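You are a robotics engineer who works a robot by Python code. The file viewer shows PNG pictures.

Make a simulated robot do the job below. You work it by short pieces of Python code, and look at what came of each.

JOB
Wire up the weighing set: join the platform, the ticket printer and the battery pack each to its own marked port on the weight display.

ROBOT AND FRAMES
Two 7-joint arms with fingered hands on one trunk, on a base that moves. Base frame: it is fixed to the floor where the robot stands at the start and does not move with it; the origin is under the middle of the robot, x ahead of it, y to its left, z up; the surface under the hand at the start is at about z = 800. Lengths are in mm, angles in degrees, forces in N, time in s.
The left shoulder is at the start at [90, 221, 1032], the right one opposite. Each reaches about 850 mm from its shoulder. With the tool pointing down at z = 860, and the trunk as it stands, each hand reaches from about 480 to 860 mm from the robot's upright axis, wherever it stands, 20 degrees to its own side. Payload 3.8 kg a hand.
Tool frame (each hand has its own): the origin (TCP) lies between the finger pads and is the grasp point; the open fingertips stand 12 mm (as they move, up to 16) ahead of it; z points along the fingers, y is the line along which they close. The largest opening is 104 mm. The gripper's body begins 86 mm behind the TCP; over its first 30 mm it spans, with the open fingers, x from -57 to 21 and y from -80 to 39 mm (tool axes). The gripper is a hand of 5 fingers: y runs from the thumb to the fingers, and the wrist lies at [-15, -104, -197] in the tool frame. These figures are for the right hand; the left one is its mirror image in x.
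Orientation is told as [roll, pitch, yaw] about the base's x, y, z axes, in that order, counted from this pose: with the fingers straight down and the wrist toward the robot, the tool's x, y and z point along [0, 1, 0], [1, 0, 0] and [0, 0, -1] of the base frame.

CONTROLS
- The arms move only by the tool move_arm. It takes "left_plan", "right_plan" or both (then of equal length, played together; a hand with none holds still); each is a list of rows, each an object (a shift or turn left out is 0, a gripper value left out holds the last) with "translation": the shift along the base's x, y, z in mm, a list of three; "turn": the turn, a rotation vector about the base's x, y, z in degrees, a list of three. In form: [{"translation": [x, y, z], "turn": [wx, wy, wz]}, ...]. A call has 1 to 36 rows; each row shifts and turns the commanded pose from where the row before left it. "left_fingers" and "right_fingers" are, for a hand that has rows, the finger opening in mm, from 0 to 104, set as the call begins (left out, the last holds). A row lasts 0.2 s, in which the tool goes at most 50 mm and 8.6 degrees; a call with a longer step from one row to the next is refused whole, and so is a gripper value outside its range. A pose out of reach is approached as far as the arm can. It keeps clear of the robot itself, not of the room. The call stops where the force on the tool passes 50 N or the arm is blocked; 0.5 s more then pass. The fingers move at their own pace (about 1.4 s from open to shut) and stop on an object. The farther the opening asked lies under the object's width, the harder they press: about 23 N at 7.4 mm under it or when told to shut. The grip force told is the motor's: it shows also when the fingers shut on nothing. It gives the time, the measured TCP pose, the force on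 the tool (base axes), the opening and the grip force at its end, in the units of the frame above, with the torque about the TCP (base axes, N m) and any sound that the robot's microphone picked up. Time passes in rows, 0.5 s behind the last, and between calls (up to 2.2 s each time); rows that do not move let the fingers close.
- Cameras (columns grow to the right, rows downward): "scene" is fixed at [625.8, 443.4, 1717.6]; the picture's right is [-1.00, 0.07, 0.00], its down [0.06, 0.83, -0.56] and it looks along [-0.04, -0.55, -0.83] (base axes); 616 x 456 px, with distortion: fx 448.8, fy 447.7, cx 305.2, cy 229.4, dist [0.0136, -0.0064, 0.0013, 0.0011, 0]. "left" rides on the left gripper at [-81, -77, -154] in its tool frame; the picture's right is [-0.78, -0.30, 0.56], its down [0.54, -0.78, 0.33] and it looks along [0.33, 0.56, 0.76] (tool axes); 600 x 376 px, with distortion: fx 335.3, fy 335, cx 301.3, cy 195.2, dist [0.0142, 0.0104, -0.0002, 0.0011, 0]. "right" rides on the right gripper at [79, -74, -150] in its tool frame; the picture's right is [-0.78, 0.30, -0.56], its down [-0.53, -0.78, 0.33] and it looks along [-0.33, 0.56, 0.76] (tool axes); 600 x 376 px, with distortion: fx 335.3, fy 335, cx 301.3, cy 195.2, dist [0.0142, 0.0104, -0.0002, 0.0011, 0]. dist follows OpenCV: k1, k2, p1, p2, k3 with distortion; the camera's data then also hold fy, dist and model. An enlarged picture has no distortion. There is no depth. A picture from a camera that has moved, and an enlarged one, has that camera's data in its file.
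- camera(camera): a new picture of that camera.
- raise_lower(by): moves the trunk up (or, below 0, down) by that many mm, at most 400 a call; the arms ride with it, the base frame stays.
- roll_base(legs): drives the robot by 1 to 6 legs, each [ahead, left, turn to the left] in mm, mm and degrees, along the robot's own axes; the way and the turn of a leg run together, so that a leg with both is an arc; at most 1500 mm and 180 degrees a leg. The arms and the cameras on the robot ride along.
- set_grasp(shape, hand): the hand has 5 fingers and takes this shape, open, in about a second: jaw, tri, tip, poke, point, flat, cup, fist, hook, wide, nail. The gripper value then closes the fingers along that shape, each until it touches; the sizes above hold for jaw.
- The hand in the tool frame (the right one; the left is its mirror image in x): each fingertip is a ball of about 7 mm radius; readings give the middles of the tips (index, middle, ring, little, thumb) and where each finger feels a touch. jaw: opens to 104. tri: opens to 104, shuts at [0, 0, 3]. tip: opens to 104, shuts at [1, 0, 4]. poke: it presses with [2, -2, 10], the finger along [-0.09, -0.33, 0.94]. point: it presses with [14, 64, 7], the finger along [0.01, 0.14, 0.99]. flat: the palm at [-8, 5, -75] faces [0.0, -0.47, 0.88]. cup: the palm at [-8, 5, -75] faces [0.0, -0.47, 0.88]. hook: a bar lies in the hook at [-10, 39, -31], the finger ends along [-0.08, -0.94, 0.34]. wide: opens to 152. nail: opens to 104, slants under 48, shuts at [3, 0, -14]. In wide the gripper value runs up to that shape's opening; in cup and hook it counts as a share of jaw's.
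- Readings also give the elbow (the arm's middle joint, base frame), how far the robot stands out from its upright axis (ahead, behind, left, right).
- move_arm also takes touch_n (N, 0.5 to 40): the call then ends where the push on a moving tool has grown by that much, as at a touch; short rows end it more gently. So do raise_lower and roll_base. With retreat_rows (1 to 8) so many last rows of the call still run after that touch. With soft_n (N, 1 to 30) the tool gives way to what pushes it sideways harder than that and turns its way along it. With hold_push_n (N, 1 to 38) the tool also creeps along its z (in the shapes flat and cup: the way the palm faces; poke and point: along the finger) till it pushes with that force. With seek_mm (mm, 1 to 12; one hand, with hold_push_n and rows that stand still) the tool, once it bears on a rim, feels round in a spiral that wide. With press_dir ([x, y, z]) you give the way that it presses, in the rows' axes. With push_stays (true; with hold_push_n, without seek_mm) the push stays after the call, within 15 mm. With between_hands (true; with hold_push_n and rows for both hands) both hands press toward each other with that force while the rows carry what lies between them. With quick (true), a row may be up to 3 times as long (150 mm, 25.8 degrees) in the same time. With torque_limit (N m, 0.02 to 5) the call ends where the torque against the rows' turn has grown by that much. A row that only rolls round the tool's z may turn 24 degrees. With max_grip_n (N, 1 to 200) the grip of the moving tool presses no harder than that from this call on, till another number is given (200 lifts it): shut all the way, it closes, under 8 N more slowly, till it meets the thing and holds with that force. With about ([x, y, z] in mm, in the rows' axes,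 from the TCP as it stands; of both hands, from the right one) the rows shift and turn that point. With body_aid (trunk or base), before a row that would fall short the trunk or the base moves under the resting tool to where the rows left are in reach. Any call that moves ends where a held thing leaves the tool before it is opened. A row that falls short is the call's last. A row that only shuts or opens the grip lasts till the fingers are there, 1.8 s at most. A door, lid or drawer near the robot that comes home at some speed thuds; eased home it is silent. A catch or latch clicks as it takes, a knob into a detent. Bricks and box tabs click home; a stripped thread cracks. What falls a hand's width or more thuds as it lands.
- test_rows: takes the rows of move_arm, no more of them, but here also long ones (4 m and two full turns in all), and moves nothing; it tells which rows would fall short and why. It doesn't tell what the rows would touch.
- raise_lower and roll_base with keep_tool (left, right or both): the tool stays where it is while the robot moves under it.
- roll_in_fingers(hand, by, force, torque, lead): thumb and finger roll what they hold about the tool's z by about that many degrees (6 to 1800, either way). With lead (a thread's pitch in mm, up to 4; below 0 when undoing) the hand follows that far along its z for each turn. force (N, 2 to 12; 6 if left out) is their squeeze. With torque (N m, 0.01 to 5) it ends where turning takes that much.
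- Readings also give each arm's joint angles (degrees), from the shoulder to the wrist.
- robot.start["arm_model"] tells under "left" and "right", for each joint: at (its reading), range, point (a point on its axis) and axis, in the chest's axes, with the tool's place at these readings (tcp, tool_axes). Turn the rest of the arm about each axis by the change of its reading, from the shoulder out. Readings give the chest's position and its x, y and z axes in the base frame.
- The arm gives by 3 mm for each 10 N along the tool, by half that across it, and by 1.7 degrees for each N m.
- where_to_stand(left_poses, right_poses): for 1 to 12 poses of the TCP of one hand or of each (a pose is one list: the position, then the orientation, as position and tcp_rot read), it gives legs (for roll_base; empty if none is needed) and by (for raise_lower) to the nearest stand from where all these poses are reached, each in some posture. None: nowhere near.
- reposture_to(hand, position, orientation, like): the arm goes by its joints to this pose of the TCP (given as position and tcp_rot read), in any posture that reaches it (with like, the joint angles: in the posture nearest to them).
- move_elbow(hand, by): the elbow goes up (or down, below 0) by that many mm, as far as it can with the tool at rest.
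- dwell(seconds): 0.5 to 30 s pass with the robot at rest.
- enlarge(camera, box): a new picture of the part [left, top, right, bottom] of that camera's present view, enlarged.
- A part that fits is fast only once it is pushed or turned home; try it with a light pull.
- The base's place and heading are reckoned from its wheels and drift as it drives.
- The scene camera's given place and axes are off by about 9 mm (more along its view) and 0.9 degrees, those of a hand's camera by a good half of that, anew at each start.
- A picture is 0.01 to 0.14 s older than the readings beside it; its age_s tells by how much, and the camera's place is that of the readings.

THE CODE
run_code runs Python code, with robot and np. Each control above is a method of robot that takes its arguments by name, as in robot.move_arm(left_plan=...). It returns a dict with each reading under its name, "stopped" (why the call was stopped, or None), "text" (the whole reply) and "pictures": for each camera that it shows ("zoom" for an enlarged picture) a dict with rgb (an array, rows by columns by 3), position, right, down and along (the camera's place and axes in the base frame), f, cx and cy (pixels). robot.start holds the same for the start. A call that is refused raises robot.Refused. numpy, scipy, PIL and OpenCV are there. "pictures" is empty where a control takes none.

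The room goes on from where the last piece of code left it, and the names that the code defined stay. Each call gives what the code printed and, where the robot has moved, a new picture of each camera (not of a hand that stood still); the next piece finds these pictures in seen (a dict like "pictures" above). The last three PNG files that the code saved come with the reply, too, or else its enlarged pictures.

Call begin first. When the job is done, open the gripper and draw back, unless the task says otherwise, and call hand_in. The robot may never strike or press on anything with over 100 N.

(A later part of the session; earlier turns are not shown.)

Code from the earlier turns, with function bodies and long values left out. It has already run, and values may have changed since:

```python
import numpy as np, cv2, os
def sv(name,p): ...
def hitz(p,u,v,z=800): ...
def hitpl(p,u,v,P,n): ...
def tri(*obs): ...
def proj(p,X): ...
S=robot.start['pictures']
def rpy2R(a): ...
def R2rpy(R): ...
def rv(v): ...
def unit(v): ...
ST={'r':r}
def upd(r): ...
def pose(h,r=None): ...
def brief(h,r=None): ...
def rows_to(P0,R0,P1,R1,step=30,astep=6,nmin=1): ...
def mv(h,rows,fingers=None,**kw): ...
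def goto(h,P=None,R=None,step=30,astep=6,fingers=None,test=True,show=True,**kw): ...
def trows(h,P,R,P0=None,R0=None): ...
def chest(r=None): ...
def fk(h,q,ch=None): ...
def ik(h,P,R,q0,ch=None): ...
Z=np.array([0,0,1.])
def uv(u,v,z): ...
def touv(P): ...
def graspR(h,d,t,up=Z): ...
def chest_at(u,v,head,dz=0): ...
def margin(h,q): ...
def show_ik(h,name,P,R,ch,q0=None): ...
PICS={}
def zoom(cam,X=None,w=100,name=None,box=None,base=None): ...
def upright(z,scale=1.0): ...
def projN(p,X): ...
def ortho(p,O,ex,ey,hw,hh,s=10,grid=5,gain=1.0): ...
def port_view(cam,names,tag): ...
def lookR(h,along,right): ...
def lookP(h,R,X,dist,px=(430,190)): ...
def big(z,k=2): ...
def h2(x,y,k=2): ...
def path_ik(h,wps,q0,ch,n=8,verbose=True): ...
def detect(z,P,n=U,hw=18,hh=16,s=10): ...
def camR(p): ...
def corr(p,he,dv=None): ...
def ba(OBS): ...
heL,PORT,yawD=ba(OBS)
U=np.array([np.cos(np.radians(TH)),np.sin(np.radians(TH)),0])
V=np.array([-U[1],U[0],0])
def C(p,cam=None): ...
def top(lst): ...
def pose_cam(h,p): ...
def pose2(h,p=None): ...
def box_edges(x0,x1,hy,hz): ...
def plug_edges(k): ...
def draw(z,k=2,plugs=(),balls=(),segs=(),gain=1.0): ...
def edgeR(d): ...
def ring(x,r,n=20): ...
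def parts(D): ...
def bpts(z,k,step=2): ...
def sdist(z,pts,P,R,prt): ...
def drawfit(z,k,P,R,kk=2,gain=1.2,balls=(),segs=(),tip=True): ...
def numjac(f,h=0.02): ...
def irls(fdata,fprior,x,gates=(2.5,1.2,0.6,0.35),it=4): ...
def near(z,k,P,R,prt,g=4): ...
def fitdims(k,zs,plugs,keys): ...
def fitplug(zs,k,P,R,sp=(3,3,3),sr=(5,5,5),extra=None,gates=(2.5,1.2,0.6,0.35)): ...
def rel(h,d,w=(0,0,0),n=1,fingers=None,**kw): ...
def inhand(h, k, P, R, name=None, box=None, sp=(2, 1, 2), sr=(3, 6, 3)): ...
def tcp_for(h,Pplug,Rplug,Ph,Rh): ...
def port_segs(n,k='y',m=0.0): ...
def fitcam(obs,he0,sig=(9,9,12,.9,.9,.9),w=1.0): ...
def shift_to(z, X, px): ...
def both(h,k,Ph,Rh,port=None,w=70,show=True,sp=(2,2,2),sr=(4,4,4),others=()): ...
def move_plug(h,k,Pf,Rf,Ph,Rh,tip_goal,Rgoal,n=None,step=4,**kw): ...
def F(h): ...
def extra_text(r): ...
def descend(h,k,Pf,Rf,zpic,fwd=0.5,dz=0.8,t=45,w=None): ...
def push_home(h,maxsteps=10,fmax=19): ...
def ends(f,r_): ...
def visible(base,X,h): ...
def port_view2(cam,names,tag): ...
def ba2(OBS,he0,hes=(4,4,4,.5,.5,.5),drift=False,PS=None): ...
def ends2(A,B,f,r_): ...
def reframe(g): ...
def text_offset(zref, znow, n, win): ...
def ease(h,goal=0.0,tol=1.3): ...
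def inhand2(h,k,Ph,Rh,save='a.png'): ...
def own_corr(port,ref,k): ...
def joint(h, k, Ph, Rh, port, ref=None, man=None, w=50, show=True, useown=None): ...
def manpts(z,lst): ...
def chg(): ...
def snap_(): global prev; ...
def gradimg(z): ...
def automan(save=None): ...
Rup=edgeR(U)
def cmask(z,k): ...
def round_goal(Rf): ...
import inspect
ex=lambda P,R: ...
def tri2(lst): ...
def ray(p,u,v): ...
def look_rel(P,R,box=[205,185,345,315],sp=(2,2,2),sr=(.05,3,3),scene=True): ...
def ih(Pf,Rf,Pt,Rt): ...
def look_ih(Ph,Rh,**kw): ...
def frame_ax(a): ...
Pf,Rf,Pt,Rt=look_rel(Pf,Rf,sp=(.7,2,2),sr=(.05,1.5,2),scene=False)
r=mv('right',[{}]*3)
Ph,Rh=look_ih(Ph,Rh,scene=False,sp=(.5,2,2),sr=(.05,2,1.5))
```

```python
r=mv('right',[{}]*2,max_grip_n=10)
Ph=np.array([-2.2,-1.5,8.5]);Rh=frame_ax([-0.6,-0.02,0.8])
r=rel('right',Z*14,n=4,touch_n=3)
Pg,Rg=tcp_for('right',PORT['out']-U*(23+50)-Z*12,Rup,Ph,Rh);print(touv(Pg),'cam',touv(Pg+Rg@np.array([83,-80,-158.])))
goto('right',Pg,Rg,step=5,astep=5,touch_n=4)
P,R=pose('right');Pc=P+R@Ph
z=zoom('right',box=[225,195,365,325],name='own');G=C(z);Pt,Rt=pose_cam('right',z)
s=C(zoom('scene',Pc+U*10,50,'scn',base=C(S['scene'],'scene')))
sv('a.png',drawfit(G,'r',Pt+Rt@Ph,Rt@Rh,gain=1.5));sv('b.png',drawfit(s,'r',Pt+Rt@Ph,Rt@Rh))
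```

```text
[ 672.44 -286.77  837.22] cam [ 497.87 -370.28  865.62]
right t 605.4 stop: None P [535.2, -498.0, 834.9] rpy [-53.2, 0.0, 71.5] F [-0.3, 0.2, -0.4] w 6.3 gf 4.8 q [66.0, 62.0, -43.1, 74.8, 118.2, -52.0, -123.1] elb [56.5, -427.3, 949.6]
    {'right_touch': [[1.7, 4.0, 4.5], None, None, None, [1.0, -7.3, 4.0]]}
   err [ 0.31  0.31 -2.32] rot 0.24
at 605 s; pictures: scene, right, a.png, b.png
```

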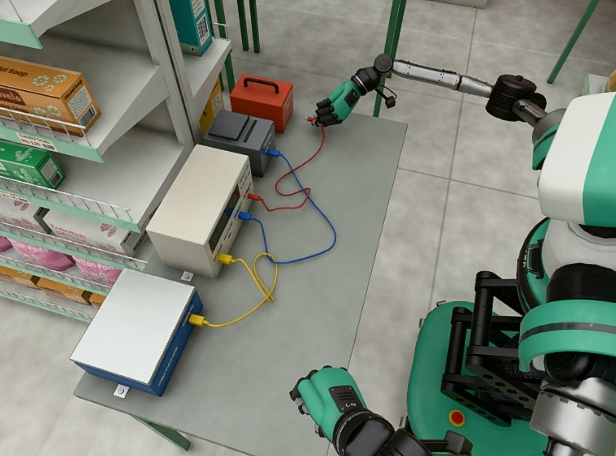

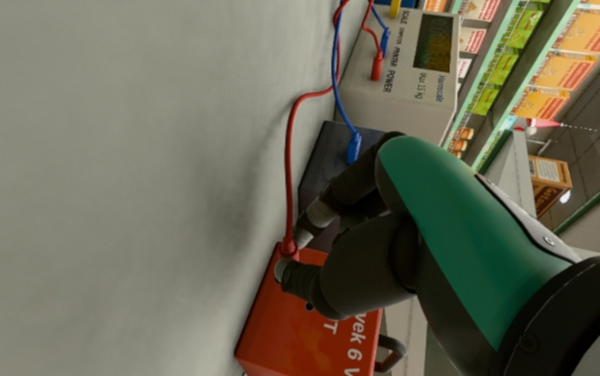

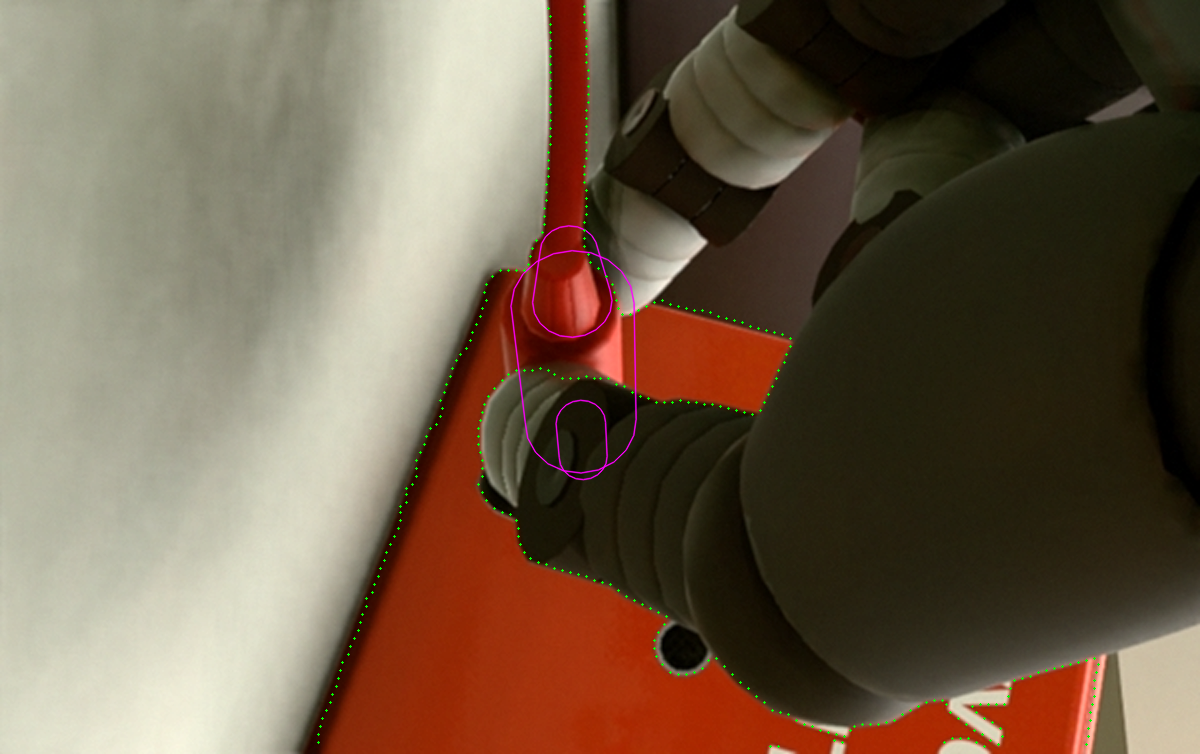

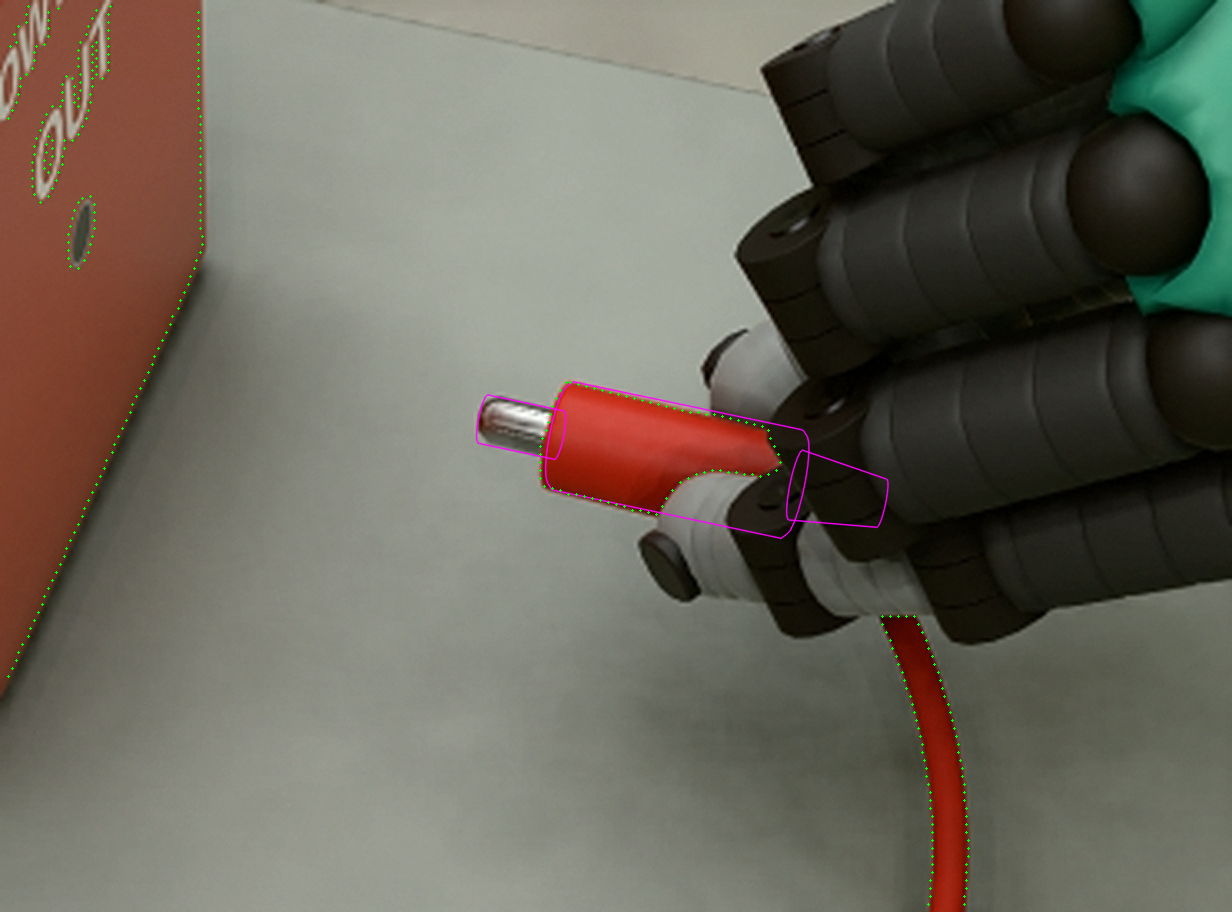

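```python
zA,sA=G,s
a=cv2.GaussianBlur(G['rgb'].astype(float),(0,0),1.0)
for nm,(x,y) in dict(plugR=(302,172),plugL=(256,172),plugM=(285,150),rearface=(290,176),bat1=(340,172),bat2=(240,172),bat3=(220,280),cord=(283,60)).items(): print(nm,a[y,x].round())
hue=(a[...,1]-a[...,2])/(a[...,0]+1)
im=np.clip((hue+0.05)*800,0,255).astype(np.uint8)
sv('a.png',cv2.resize(np.dstack([im]*3)[90:250,200:400],None,fx=5,fy=5,interpolation=cv2.INTER_CUBIC))
sv('b.png',cv2.resize(np.clip(G['rgb'][90:250,200:400]*1.5,0,255).astype(np.uint8),None,fx=5,fy=5,interpolation=cv2.INTER_CUBIC))
b=cv2.GaussianBlur(s['rgb'].astype(float),(0,0),1.0)
for nm,(x,y) in dict(plug=(300,215),plugtop=(300,200),pluglow=(290,238),bat=(50,180),bat2=(70,120)).items(): print(nm,b[y,x].round())
```

```text
plugR [146.  64.  54.]
plugL [76. 19.  5.]
plugM [120.  38.  27.]
rearface [55.  7.  1.]
bat1 [112.  34.   8.]
bat2 [61. 14.  1.]
bat3 [94. 28.  5.]
cord [77.  9.  1.]
plug [166.  56.  45.]
plugtop [171.  47.  31.]
pluglow [115.  21.   5.]
bat [99. 51. 34.]
bat2 [106.  62.  47.]
at 605 s; pictures: a.png, b.png
```

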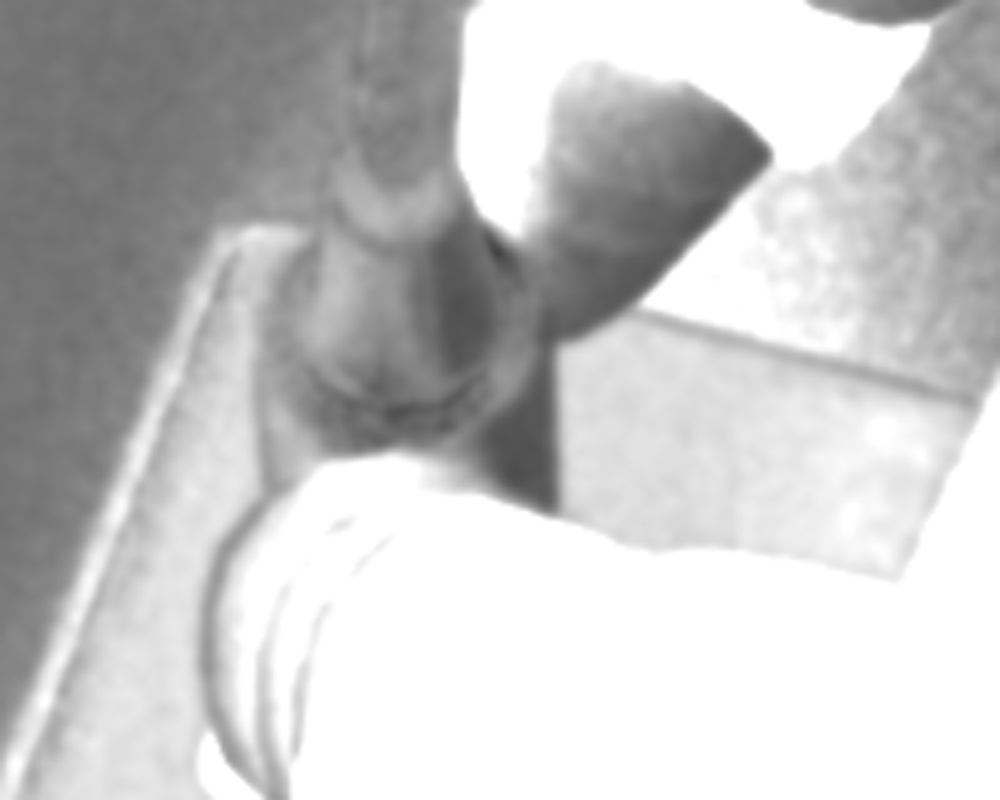

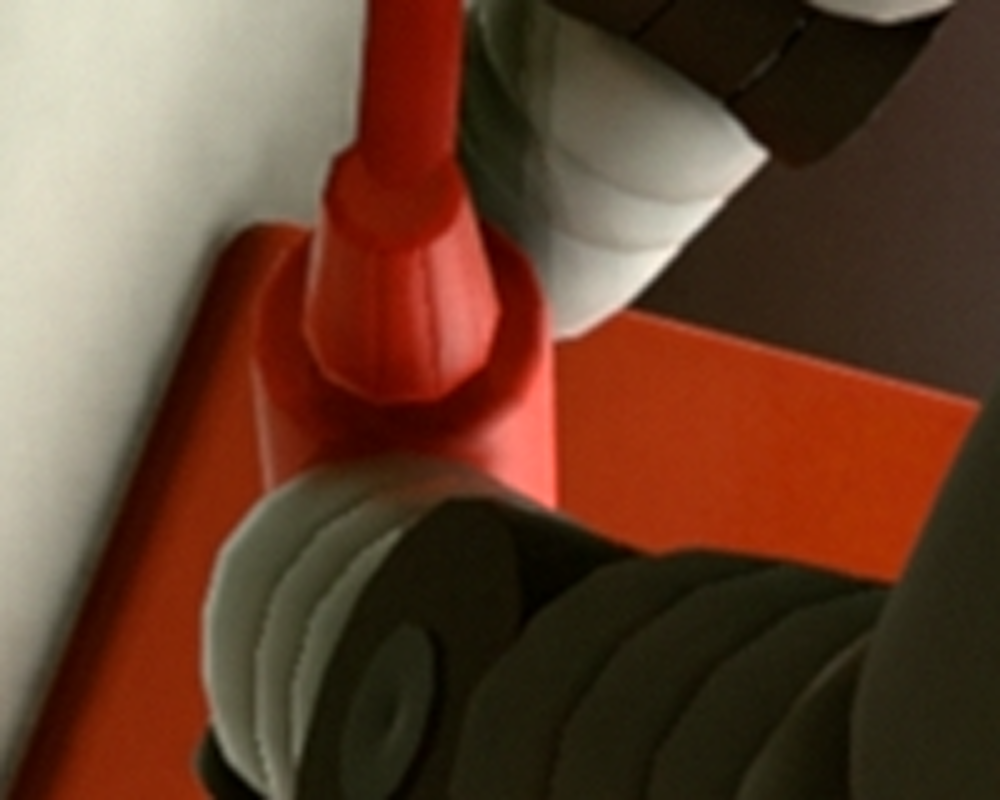

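```python
_cm_old=cmask
def cmask(z,k):
    if k!='r' or not BAT: return _cm_old(z,k)
    a=cv2.GaussianBlur(z['rgb'].astype(float),(0,0),0.8);R_,G_,B_=a[...,0],a[...,1],a[...,2]
    if z['cam']=='scene': m=(R_>SCR*G_)&(R_>SCR*B_)&(R_>30)
    else: m=(R_>1.55*G_)&(R_>1.55*B_)&(R_>30)&((G_-B_)/(R_+1)<HUE)
    return cv2.morphologyEx(m.astype(np.uint8),cv2.MORPH_OPEN,np.ones((3,3)))
BAT=True;SCR=1.6;HUE=0.195
r=rel('right',U*12+V*16+Z*8,n=4,touch_n=3);brief('right')
Ph=np.array([-1.2,-1.5,9.2])
Ph,Rh,Pf,Rf=joint('right','r',Ph,Rh,'out','out',None)
zr=zoom('right',box=[250,230,440,376],name='out_ref')
sv('c.png',ortho(C(zr),PORT['out']+Z*15,-V,Z,60,45,8,10))
```

```text
right t 606.6 stop: None P [552.5, -489.1, 844.3] rpy [-53.1, 0.0, 71.5] F [0.2, -0.5, -0.2] w 6.3 gf 4.2 q [68.9, 59.5, -44.1, 73.8, 115.2, -52.3, -120.3] elb [71.1, -424.6, 950.0]
    {'right_touch': [[2.1, 5.1, 4.4], None, None, None, [1.2, -7.6, 3.9]]}
dx [ 1.76  1.19  0.43  0.    0.68 -1.93] own shift [-0.41  1.62  0.67] sd [0.16 0.17 0.15 0.05 0.2  0.31] [(67, 0.15), (106, 0.11)]
TIP-PORT [-34.97  14.26  -6.12] dir [ 1.   -0.03 -0.01] y axis [ 0.03  1.   -0.  ]
in hand [-2.3  -1.98 11.08] [-0.13  5.81 -3.07]
at 607 s; pictures: scene, right, a.png, b.png, c.png
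```

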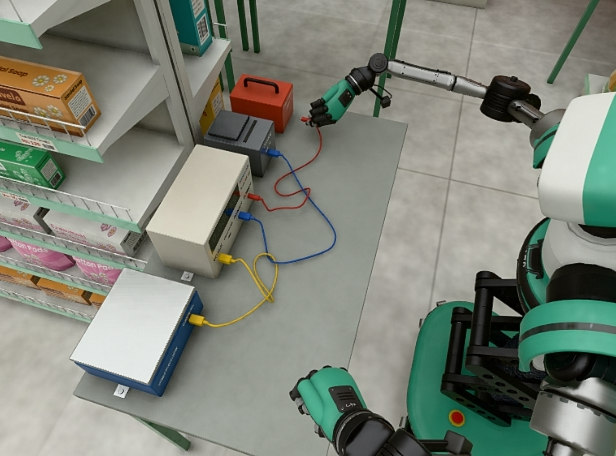

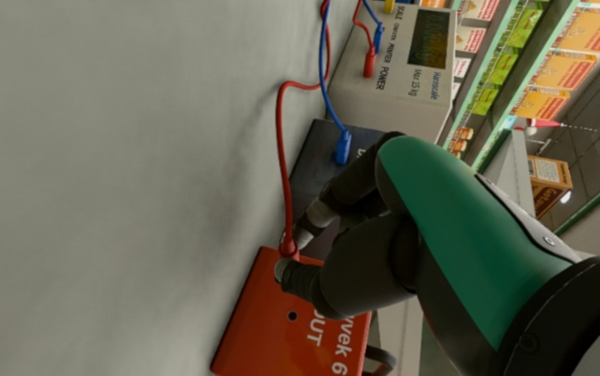

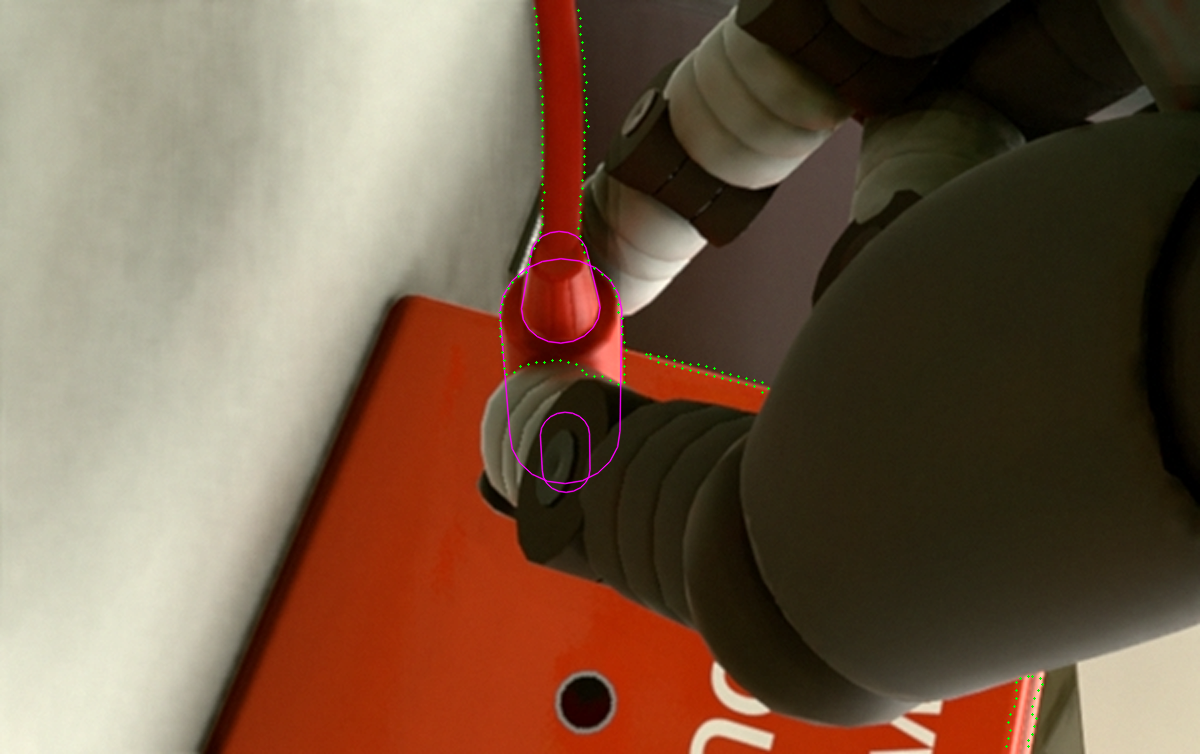

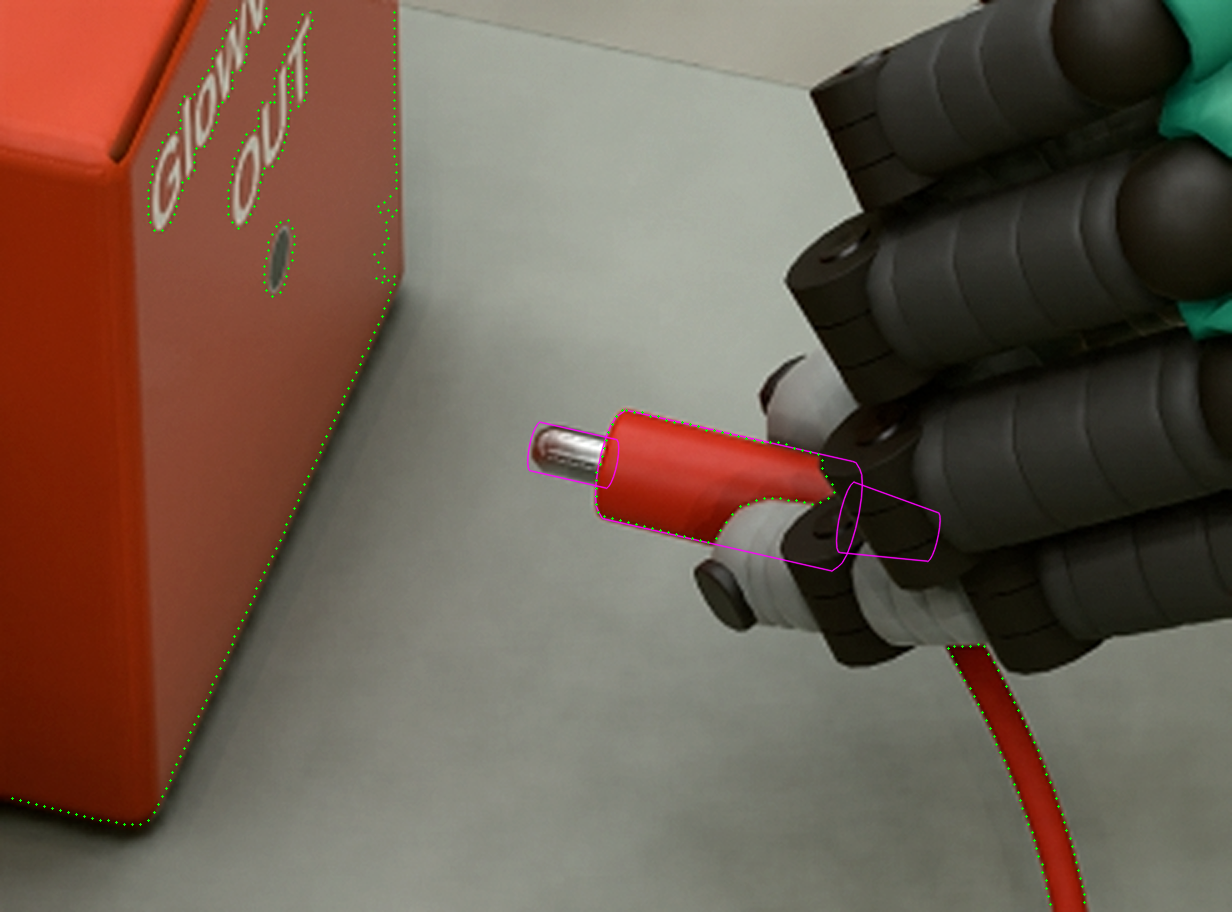

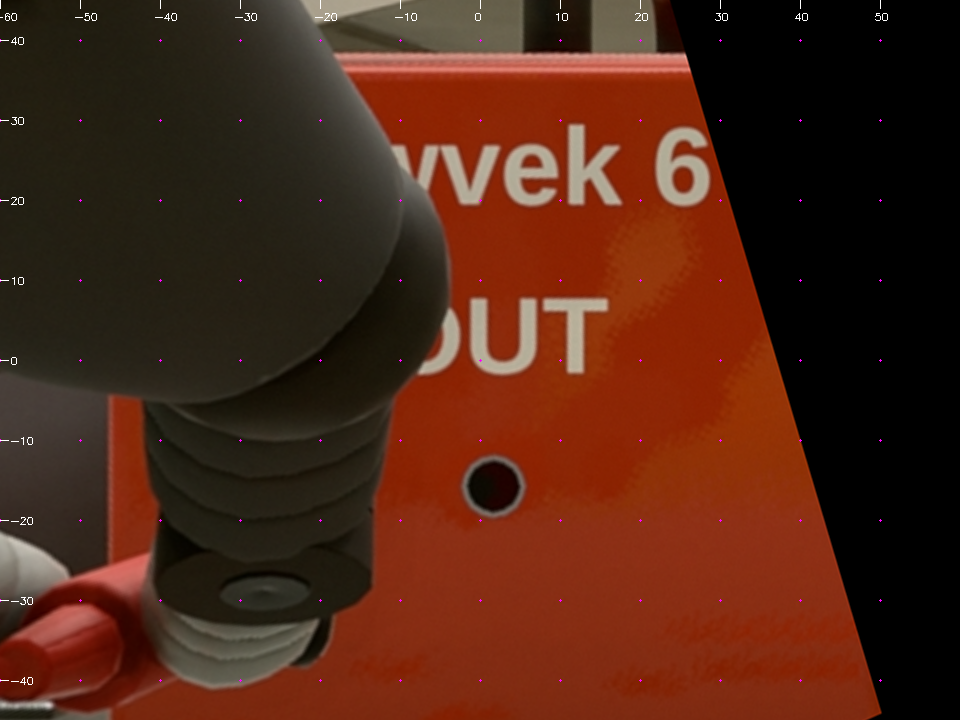

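```python
ZREF=PICS['own']
CW=(-54,-38,-50,-34)
src=inspect.getsource(joint).replace("def joint(","def joint3(").replace("""    if ref:
        zr=C(zoom(h,PORT[ref],90,base=robot.camera(camera=h)['pictures'][h]));d=detect(zr,PORT[ref],hw=11,hh=9)
        if d is not None: refs.append((zr,PORT[ref],proj(zr,d[0])))
        else: print('no own ref')
""","""    Xc=PORT['out']+V*46-Z*43
    zr=C(zoom(h,Xc,110,base=robot.camera(camera=h)['pictures'][h]));d=text_offset(ZREF,zr,'out',CW);refs.append((zr,Xc,proj(zr,Xc+d)))
    sv('c.png',np.hstack([ortho(C(ZREF),Xc+detect(C(ZREF),PORT['out'])[0]-PORT['out'],-V,Z,14,14,14,5),ortho(zr,Xc+d,-V,Z,14,14,14,5)]))
""")
exec(src)
print(detect(C(ZREF),PORT['out']))
move_plug('right','r',Pf,Rf,Ph,Rh,PORT['out']-U*9,round_goal(Rf),touch_n=3)
SCR=2.25
Ph,Rh,Pf,Rf=joint3('right','r',Ph,Rh,'out')
```

```text
(array([ 610.14, -528.75,  845.11]), (np.float64(6.6), np.float64(6.3), np.float64(30.75)))
move [ 25.86 -15.24   5.79] turn [-0.   -0.58  1.68]
right t 608.7 stop: None P [571.9, -510.6, 849.6] rpy [-53.7, 0.1, 73.1] F [-0.1, -0.7, -0.5] w 6.3 gf 4.8 q [75.0, 53.0, -45.2, 60.6, 115.4, -58.5, -127.2] elb [107.8, -414.1, 954.9]
    {'right_touch': [[2.9, 5.3, 5.2], None, None, None, [1.1, -7.4, 4.2]]}
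match 0.99 real port - model [ 0.  -1.9  0.1]
dx [-0.92  1.39  0.23 -0.   -1.35  0.13] own shift [ 1.18  2.56 -0.49] sd [0.15 0.17 0.16 0.05 0.2  0.31] [(80, 0.16), (103, 0.15)]
TIP-PORT [-9.08  1.87 -0.18] dir [1.   0.   0.02] y axis [-0.  1. -0.]
in hand [-1.59 -3.04  8.91] [-0.16  4.46 -2.94]
at 609 s; pictures: scene, right, c.png, a.png, b.png
```

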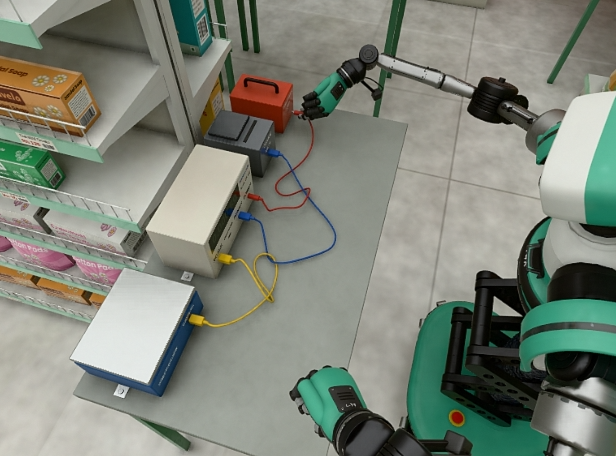

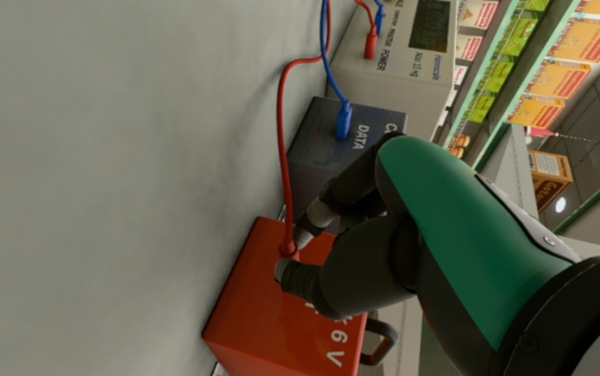

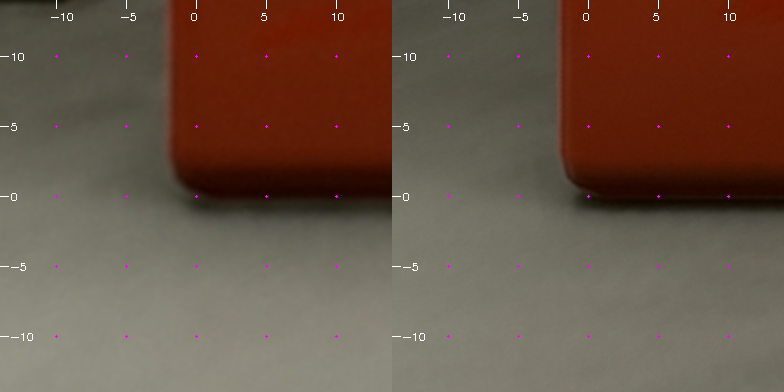

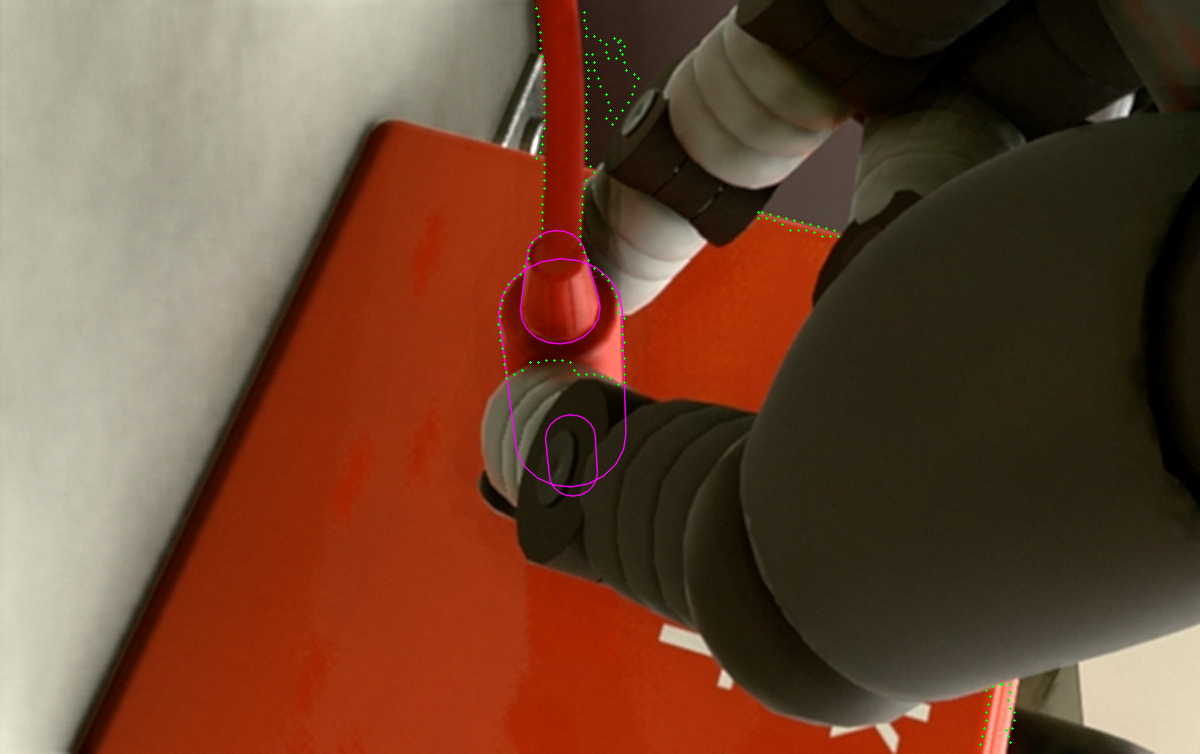

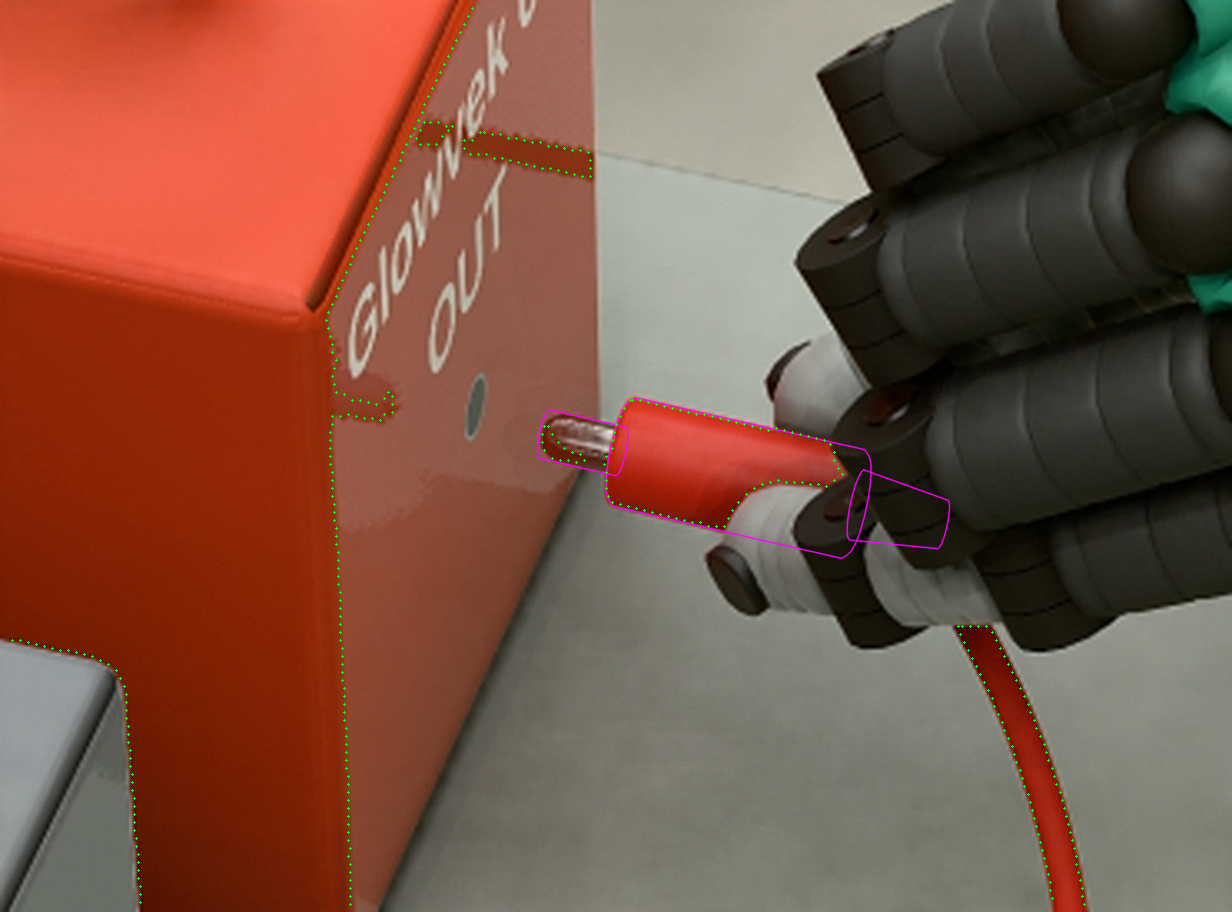

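```python
rel('right',U*6.5-V*1.6+Z*0.2,n=4,touch_n=3);brief('right')
SCR=2.1
Ph,Rh,Pf,Rf=joint3('right','r',Ph,Rh,'out')
```

```text
right t 610.7 stop: None P [576.1, -514.0, 850.9] rpy [-53.7, 0.4, 73.1] F [0.2, 0.4, 0.3] w 6.3 gf 5.2 q [76.3, 51.7, -45.2, 58.3, 114.9, -59.4, -127.8] elb [112.8, -415.7, 957.8]
    {'right_touch': [[1.6, 4.7, 5.1], None, None, None, [1.2, -6.7, 3.9]]}
match 0.99 real port - model [ 0.  -1.7  0.5]
dx [-0.13  1.64 -0.27 -0.   -0.33  0.47] own shift [-0.03  1.52 -0.37] sd [0.15 0.17 0.16 0.05 0.2  0.3 ] [(79, 0.17), (103, 0.14)]
TIP-PORT [-3.54  0.23  1.79] dir [1.   0.01 0.03] y axis [-0.01  1.   -0.  ]
in hand [-1.61 -2.92  8.79] [-0.16  4.13 -2.47]
at 611 s; pictures: scene, right, c.png, a.png, b.png
```

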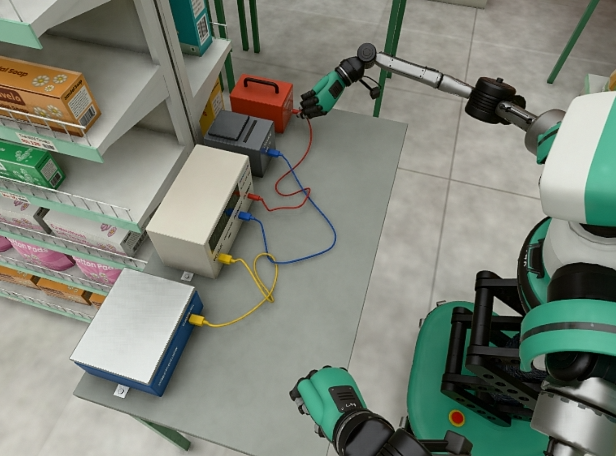

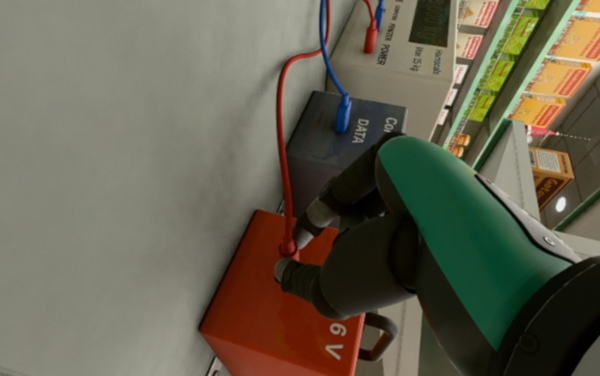

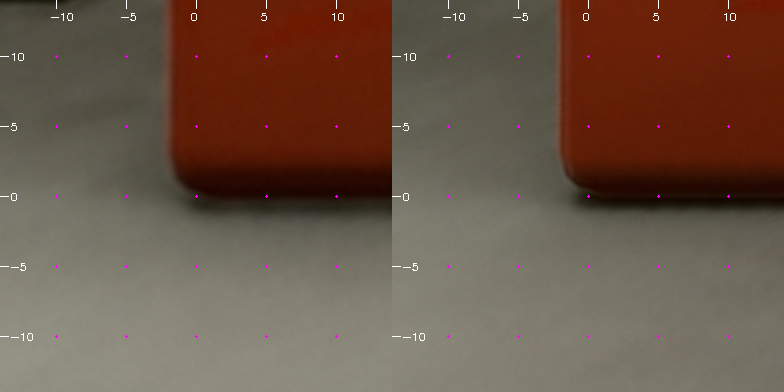

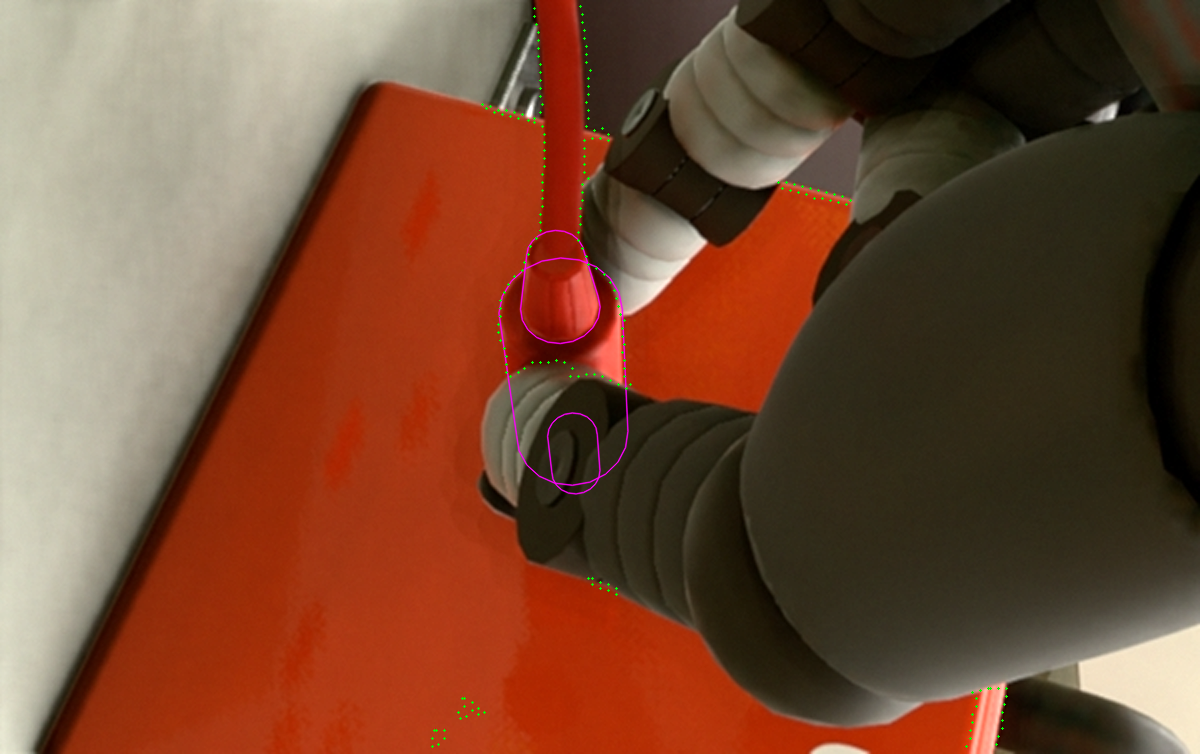

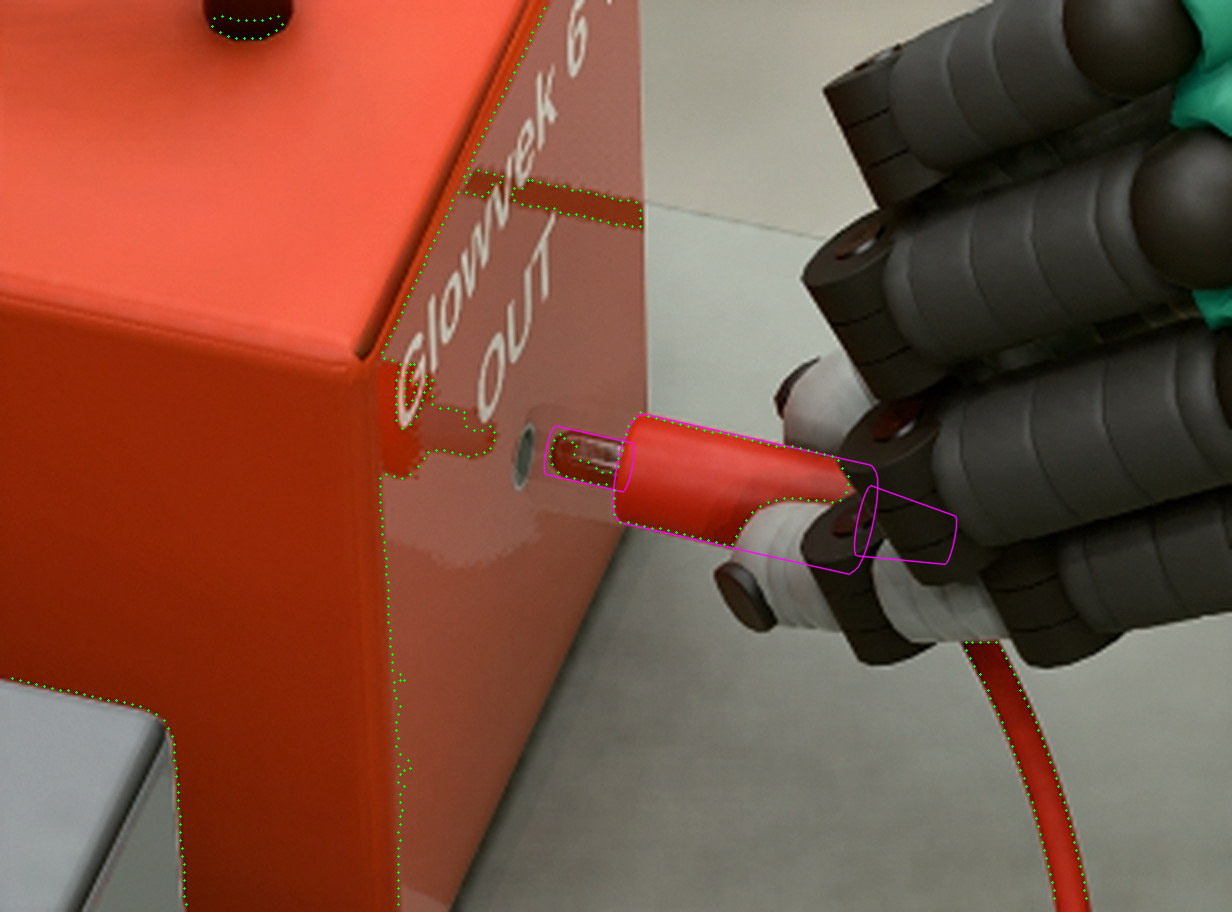

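```python
rel('right',U*2.0+V*0.1-Z*1.3,n=2,touch_n=3);brief('right')
Ph,Rh,Pf,Rf=joint3('right','r',Ph,Rh,'out')
```

```text
right t 611.7 stop: None P [579.0, -514.3, 849.2] rpy [-53.7, 0.3, 73.3] F [0.3, -0.3, 0.8] w 6.3 gf 4.7 q [76.5, 51.1, -45.2, 57.3, 114.8, -59.7, -128.3] elb [114.9, -414.4, 951.3]
    {'right_touch': [[2.6, 4.7, 4.7], None, None, None, [1.2, -6.9, 4.7]]}
match 0.98 real port - model [ 0.  -2.8 -0.3]
dx [ 1.59  3.55 -0.1  -0.    0.18 -0.11] own shift [0.25 2.8  0.3 ] sd [0.15 0.17 0.16 0.05 0.2  0.31] [(76, 0.18), (102, 0.14)]
TIP-PORT [-1.32  0.02  0.11] dir [1.   0.01 0.02] y axis [-0.01  1.   -0.01]
in hand [-2.11 -2.22 10.09] [-0.16  4.31 -2.58]
at 612 s; pictures: scene, c.png, a.png, b.png
```

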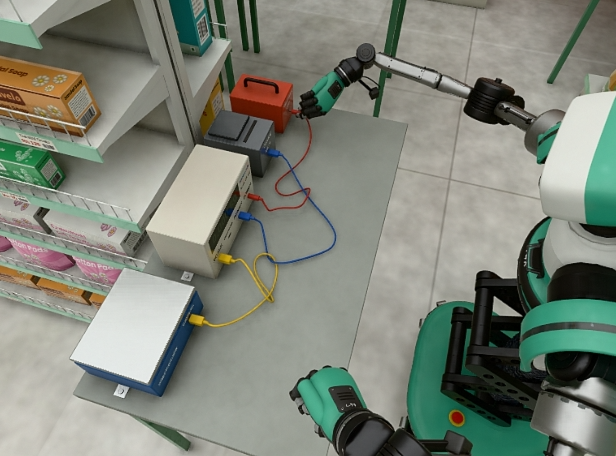

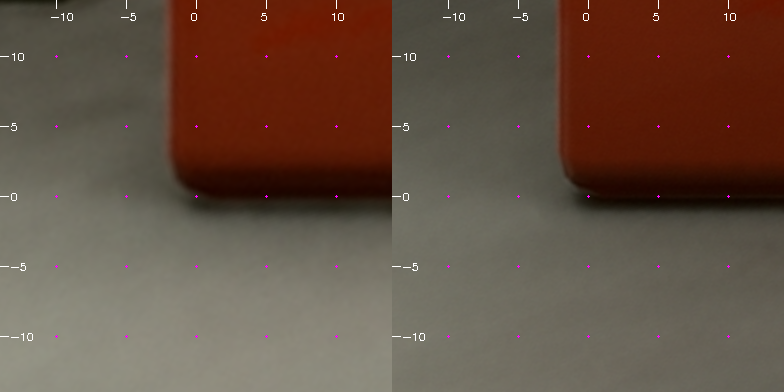

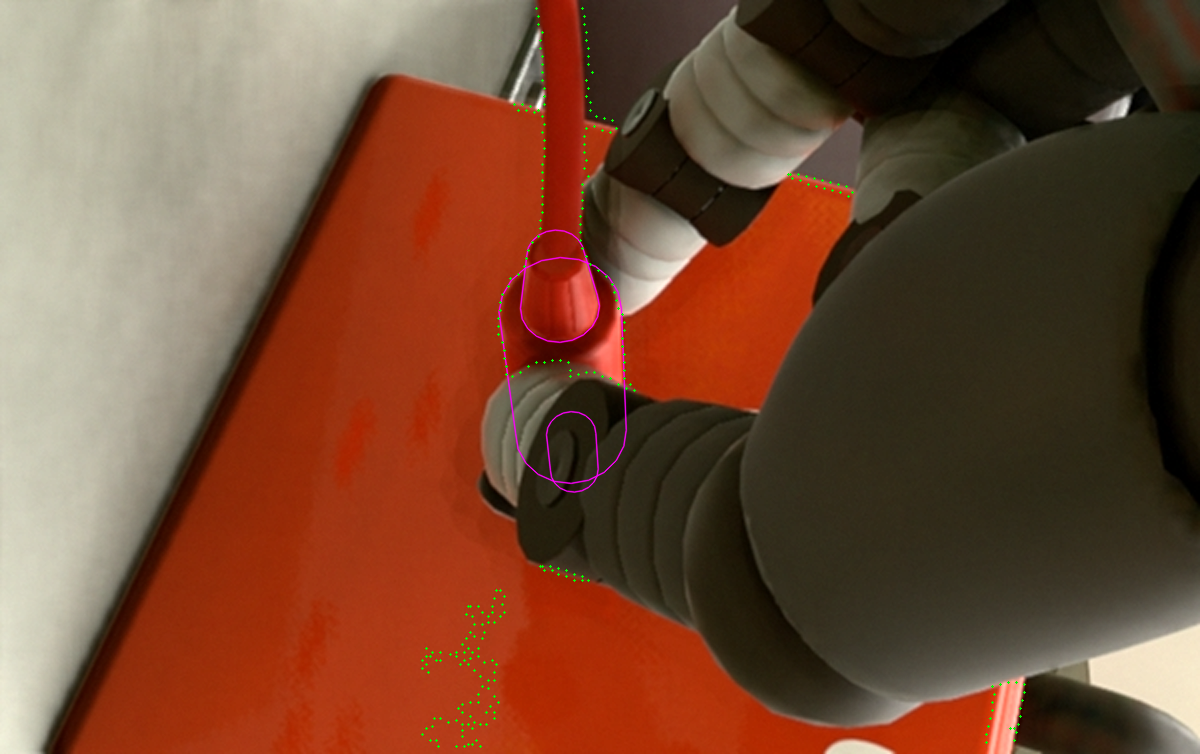

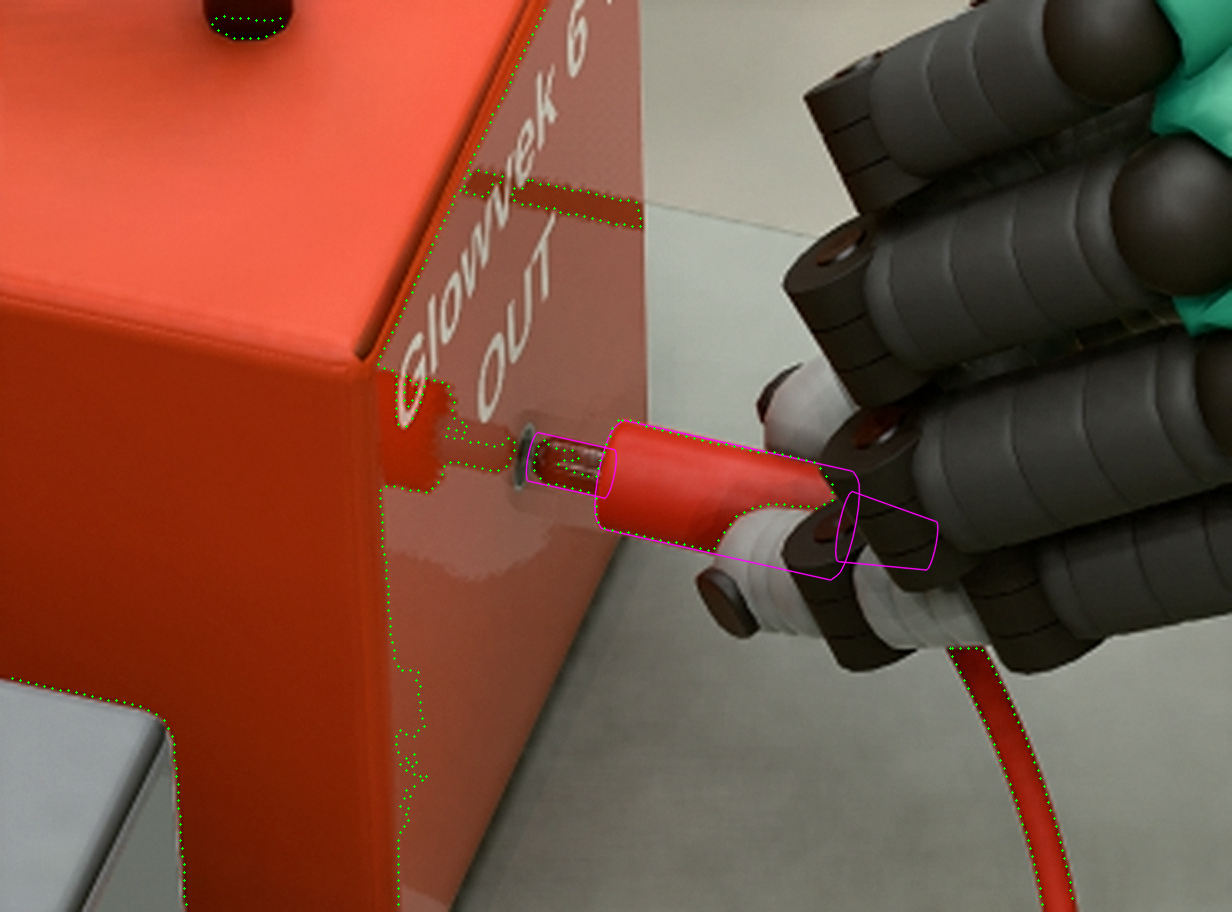

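```python
r=rel('right',U*5.5,n=5,touch_n=4);brief('right');print(F('right'),extra_text(r))
Ph,Rh,Pf,Rf=joint3('right','r',Ph,Rh,'out')
```

```text
right t 613.2 stop: None P [582.5, -515.8, 850.1] rpy [-53.7, 0.2, 73.3] F [-2.0, 0.8, 0.5] w 6.8 gf 10.1 q [77.5, 49.8, -45.3, 55.2, 114.4, -60.2, -128.9] elb [124.9, -412.9, 952.8]
    {'right_touch': [[1.2, 5.4, 4.0], None, None, None, [2.1, -6.1, 3.7]]}
[-2.15  0.07  0.5 ] []
match 0.98 real port - model [ 0.  -1.2 -0.7]
dx [-0.97  1.33  0.88  0.   -1.13  1.68] own shift [0.47 1.34 0.67] sd [0.15 0.17 0.16 0.05 0.23 0.34] [(72, 0.17), (101, 0.14)]
TIP-PORT [1.95 1.2  0.67] dir [1.   0.04 0.04] y axis [-0.04  1.   -0.  ]
in hand [-1.39 -2.15  8.8 ] [-0.12  3.18 -0.9 ]
at 613 s; pictures: scene, right, c.png, a.png, b.png
```

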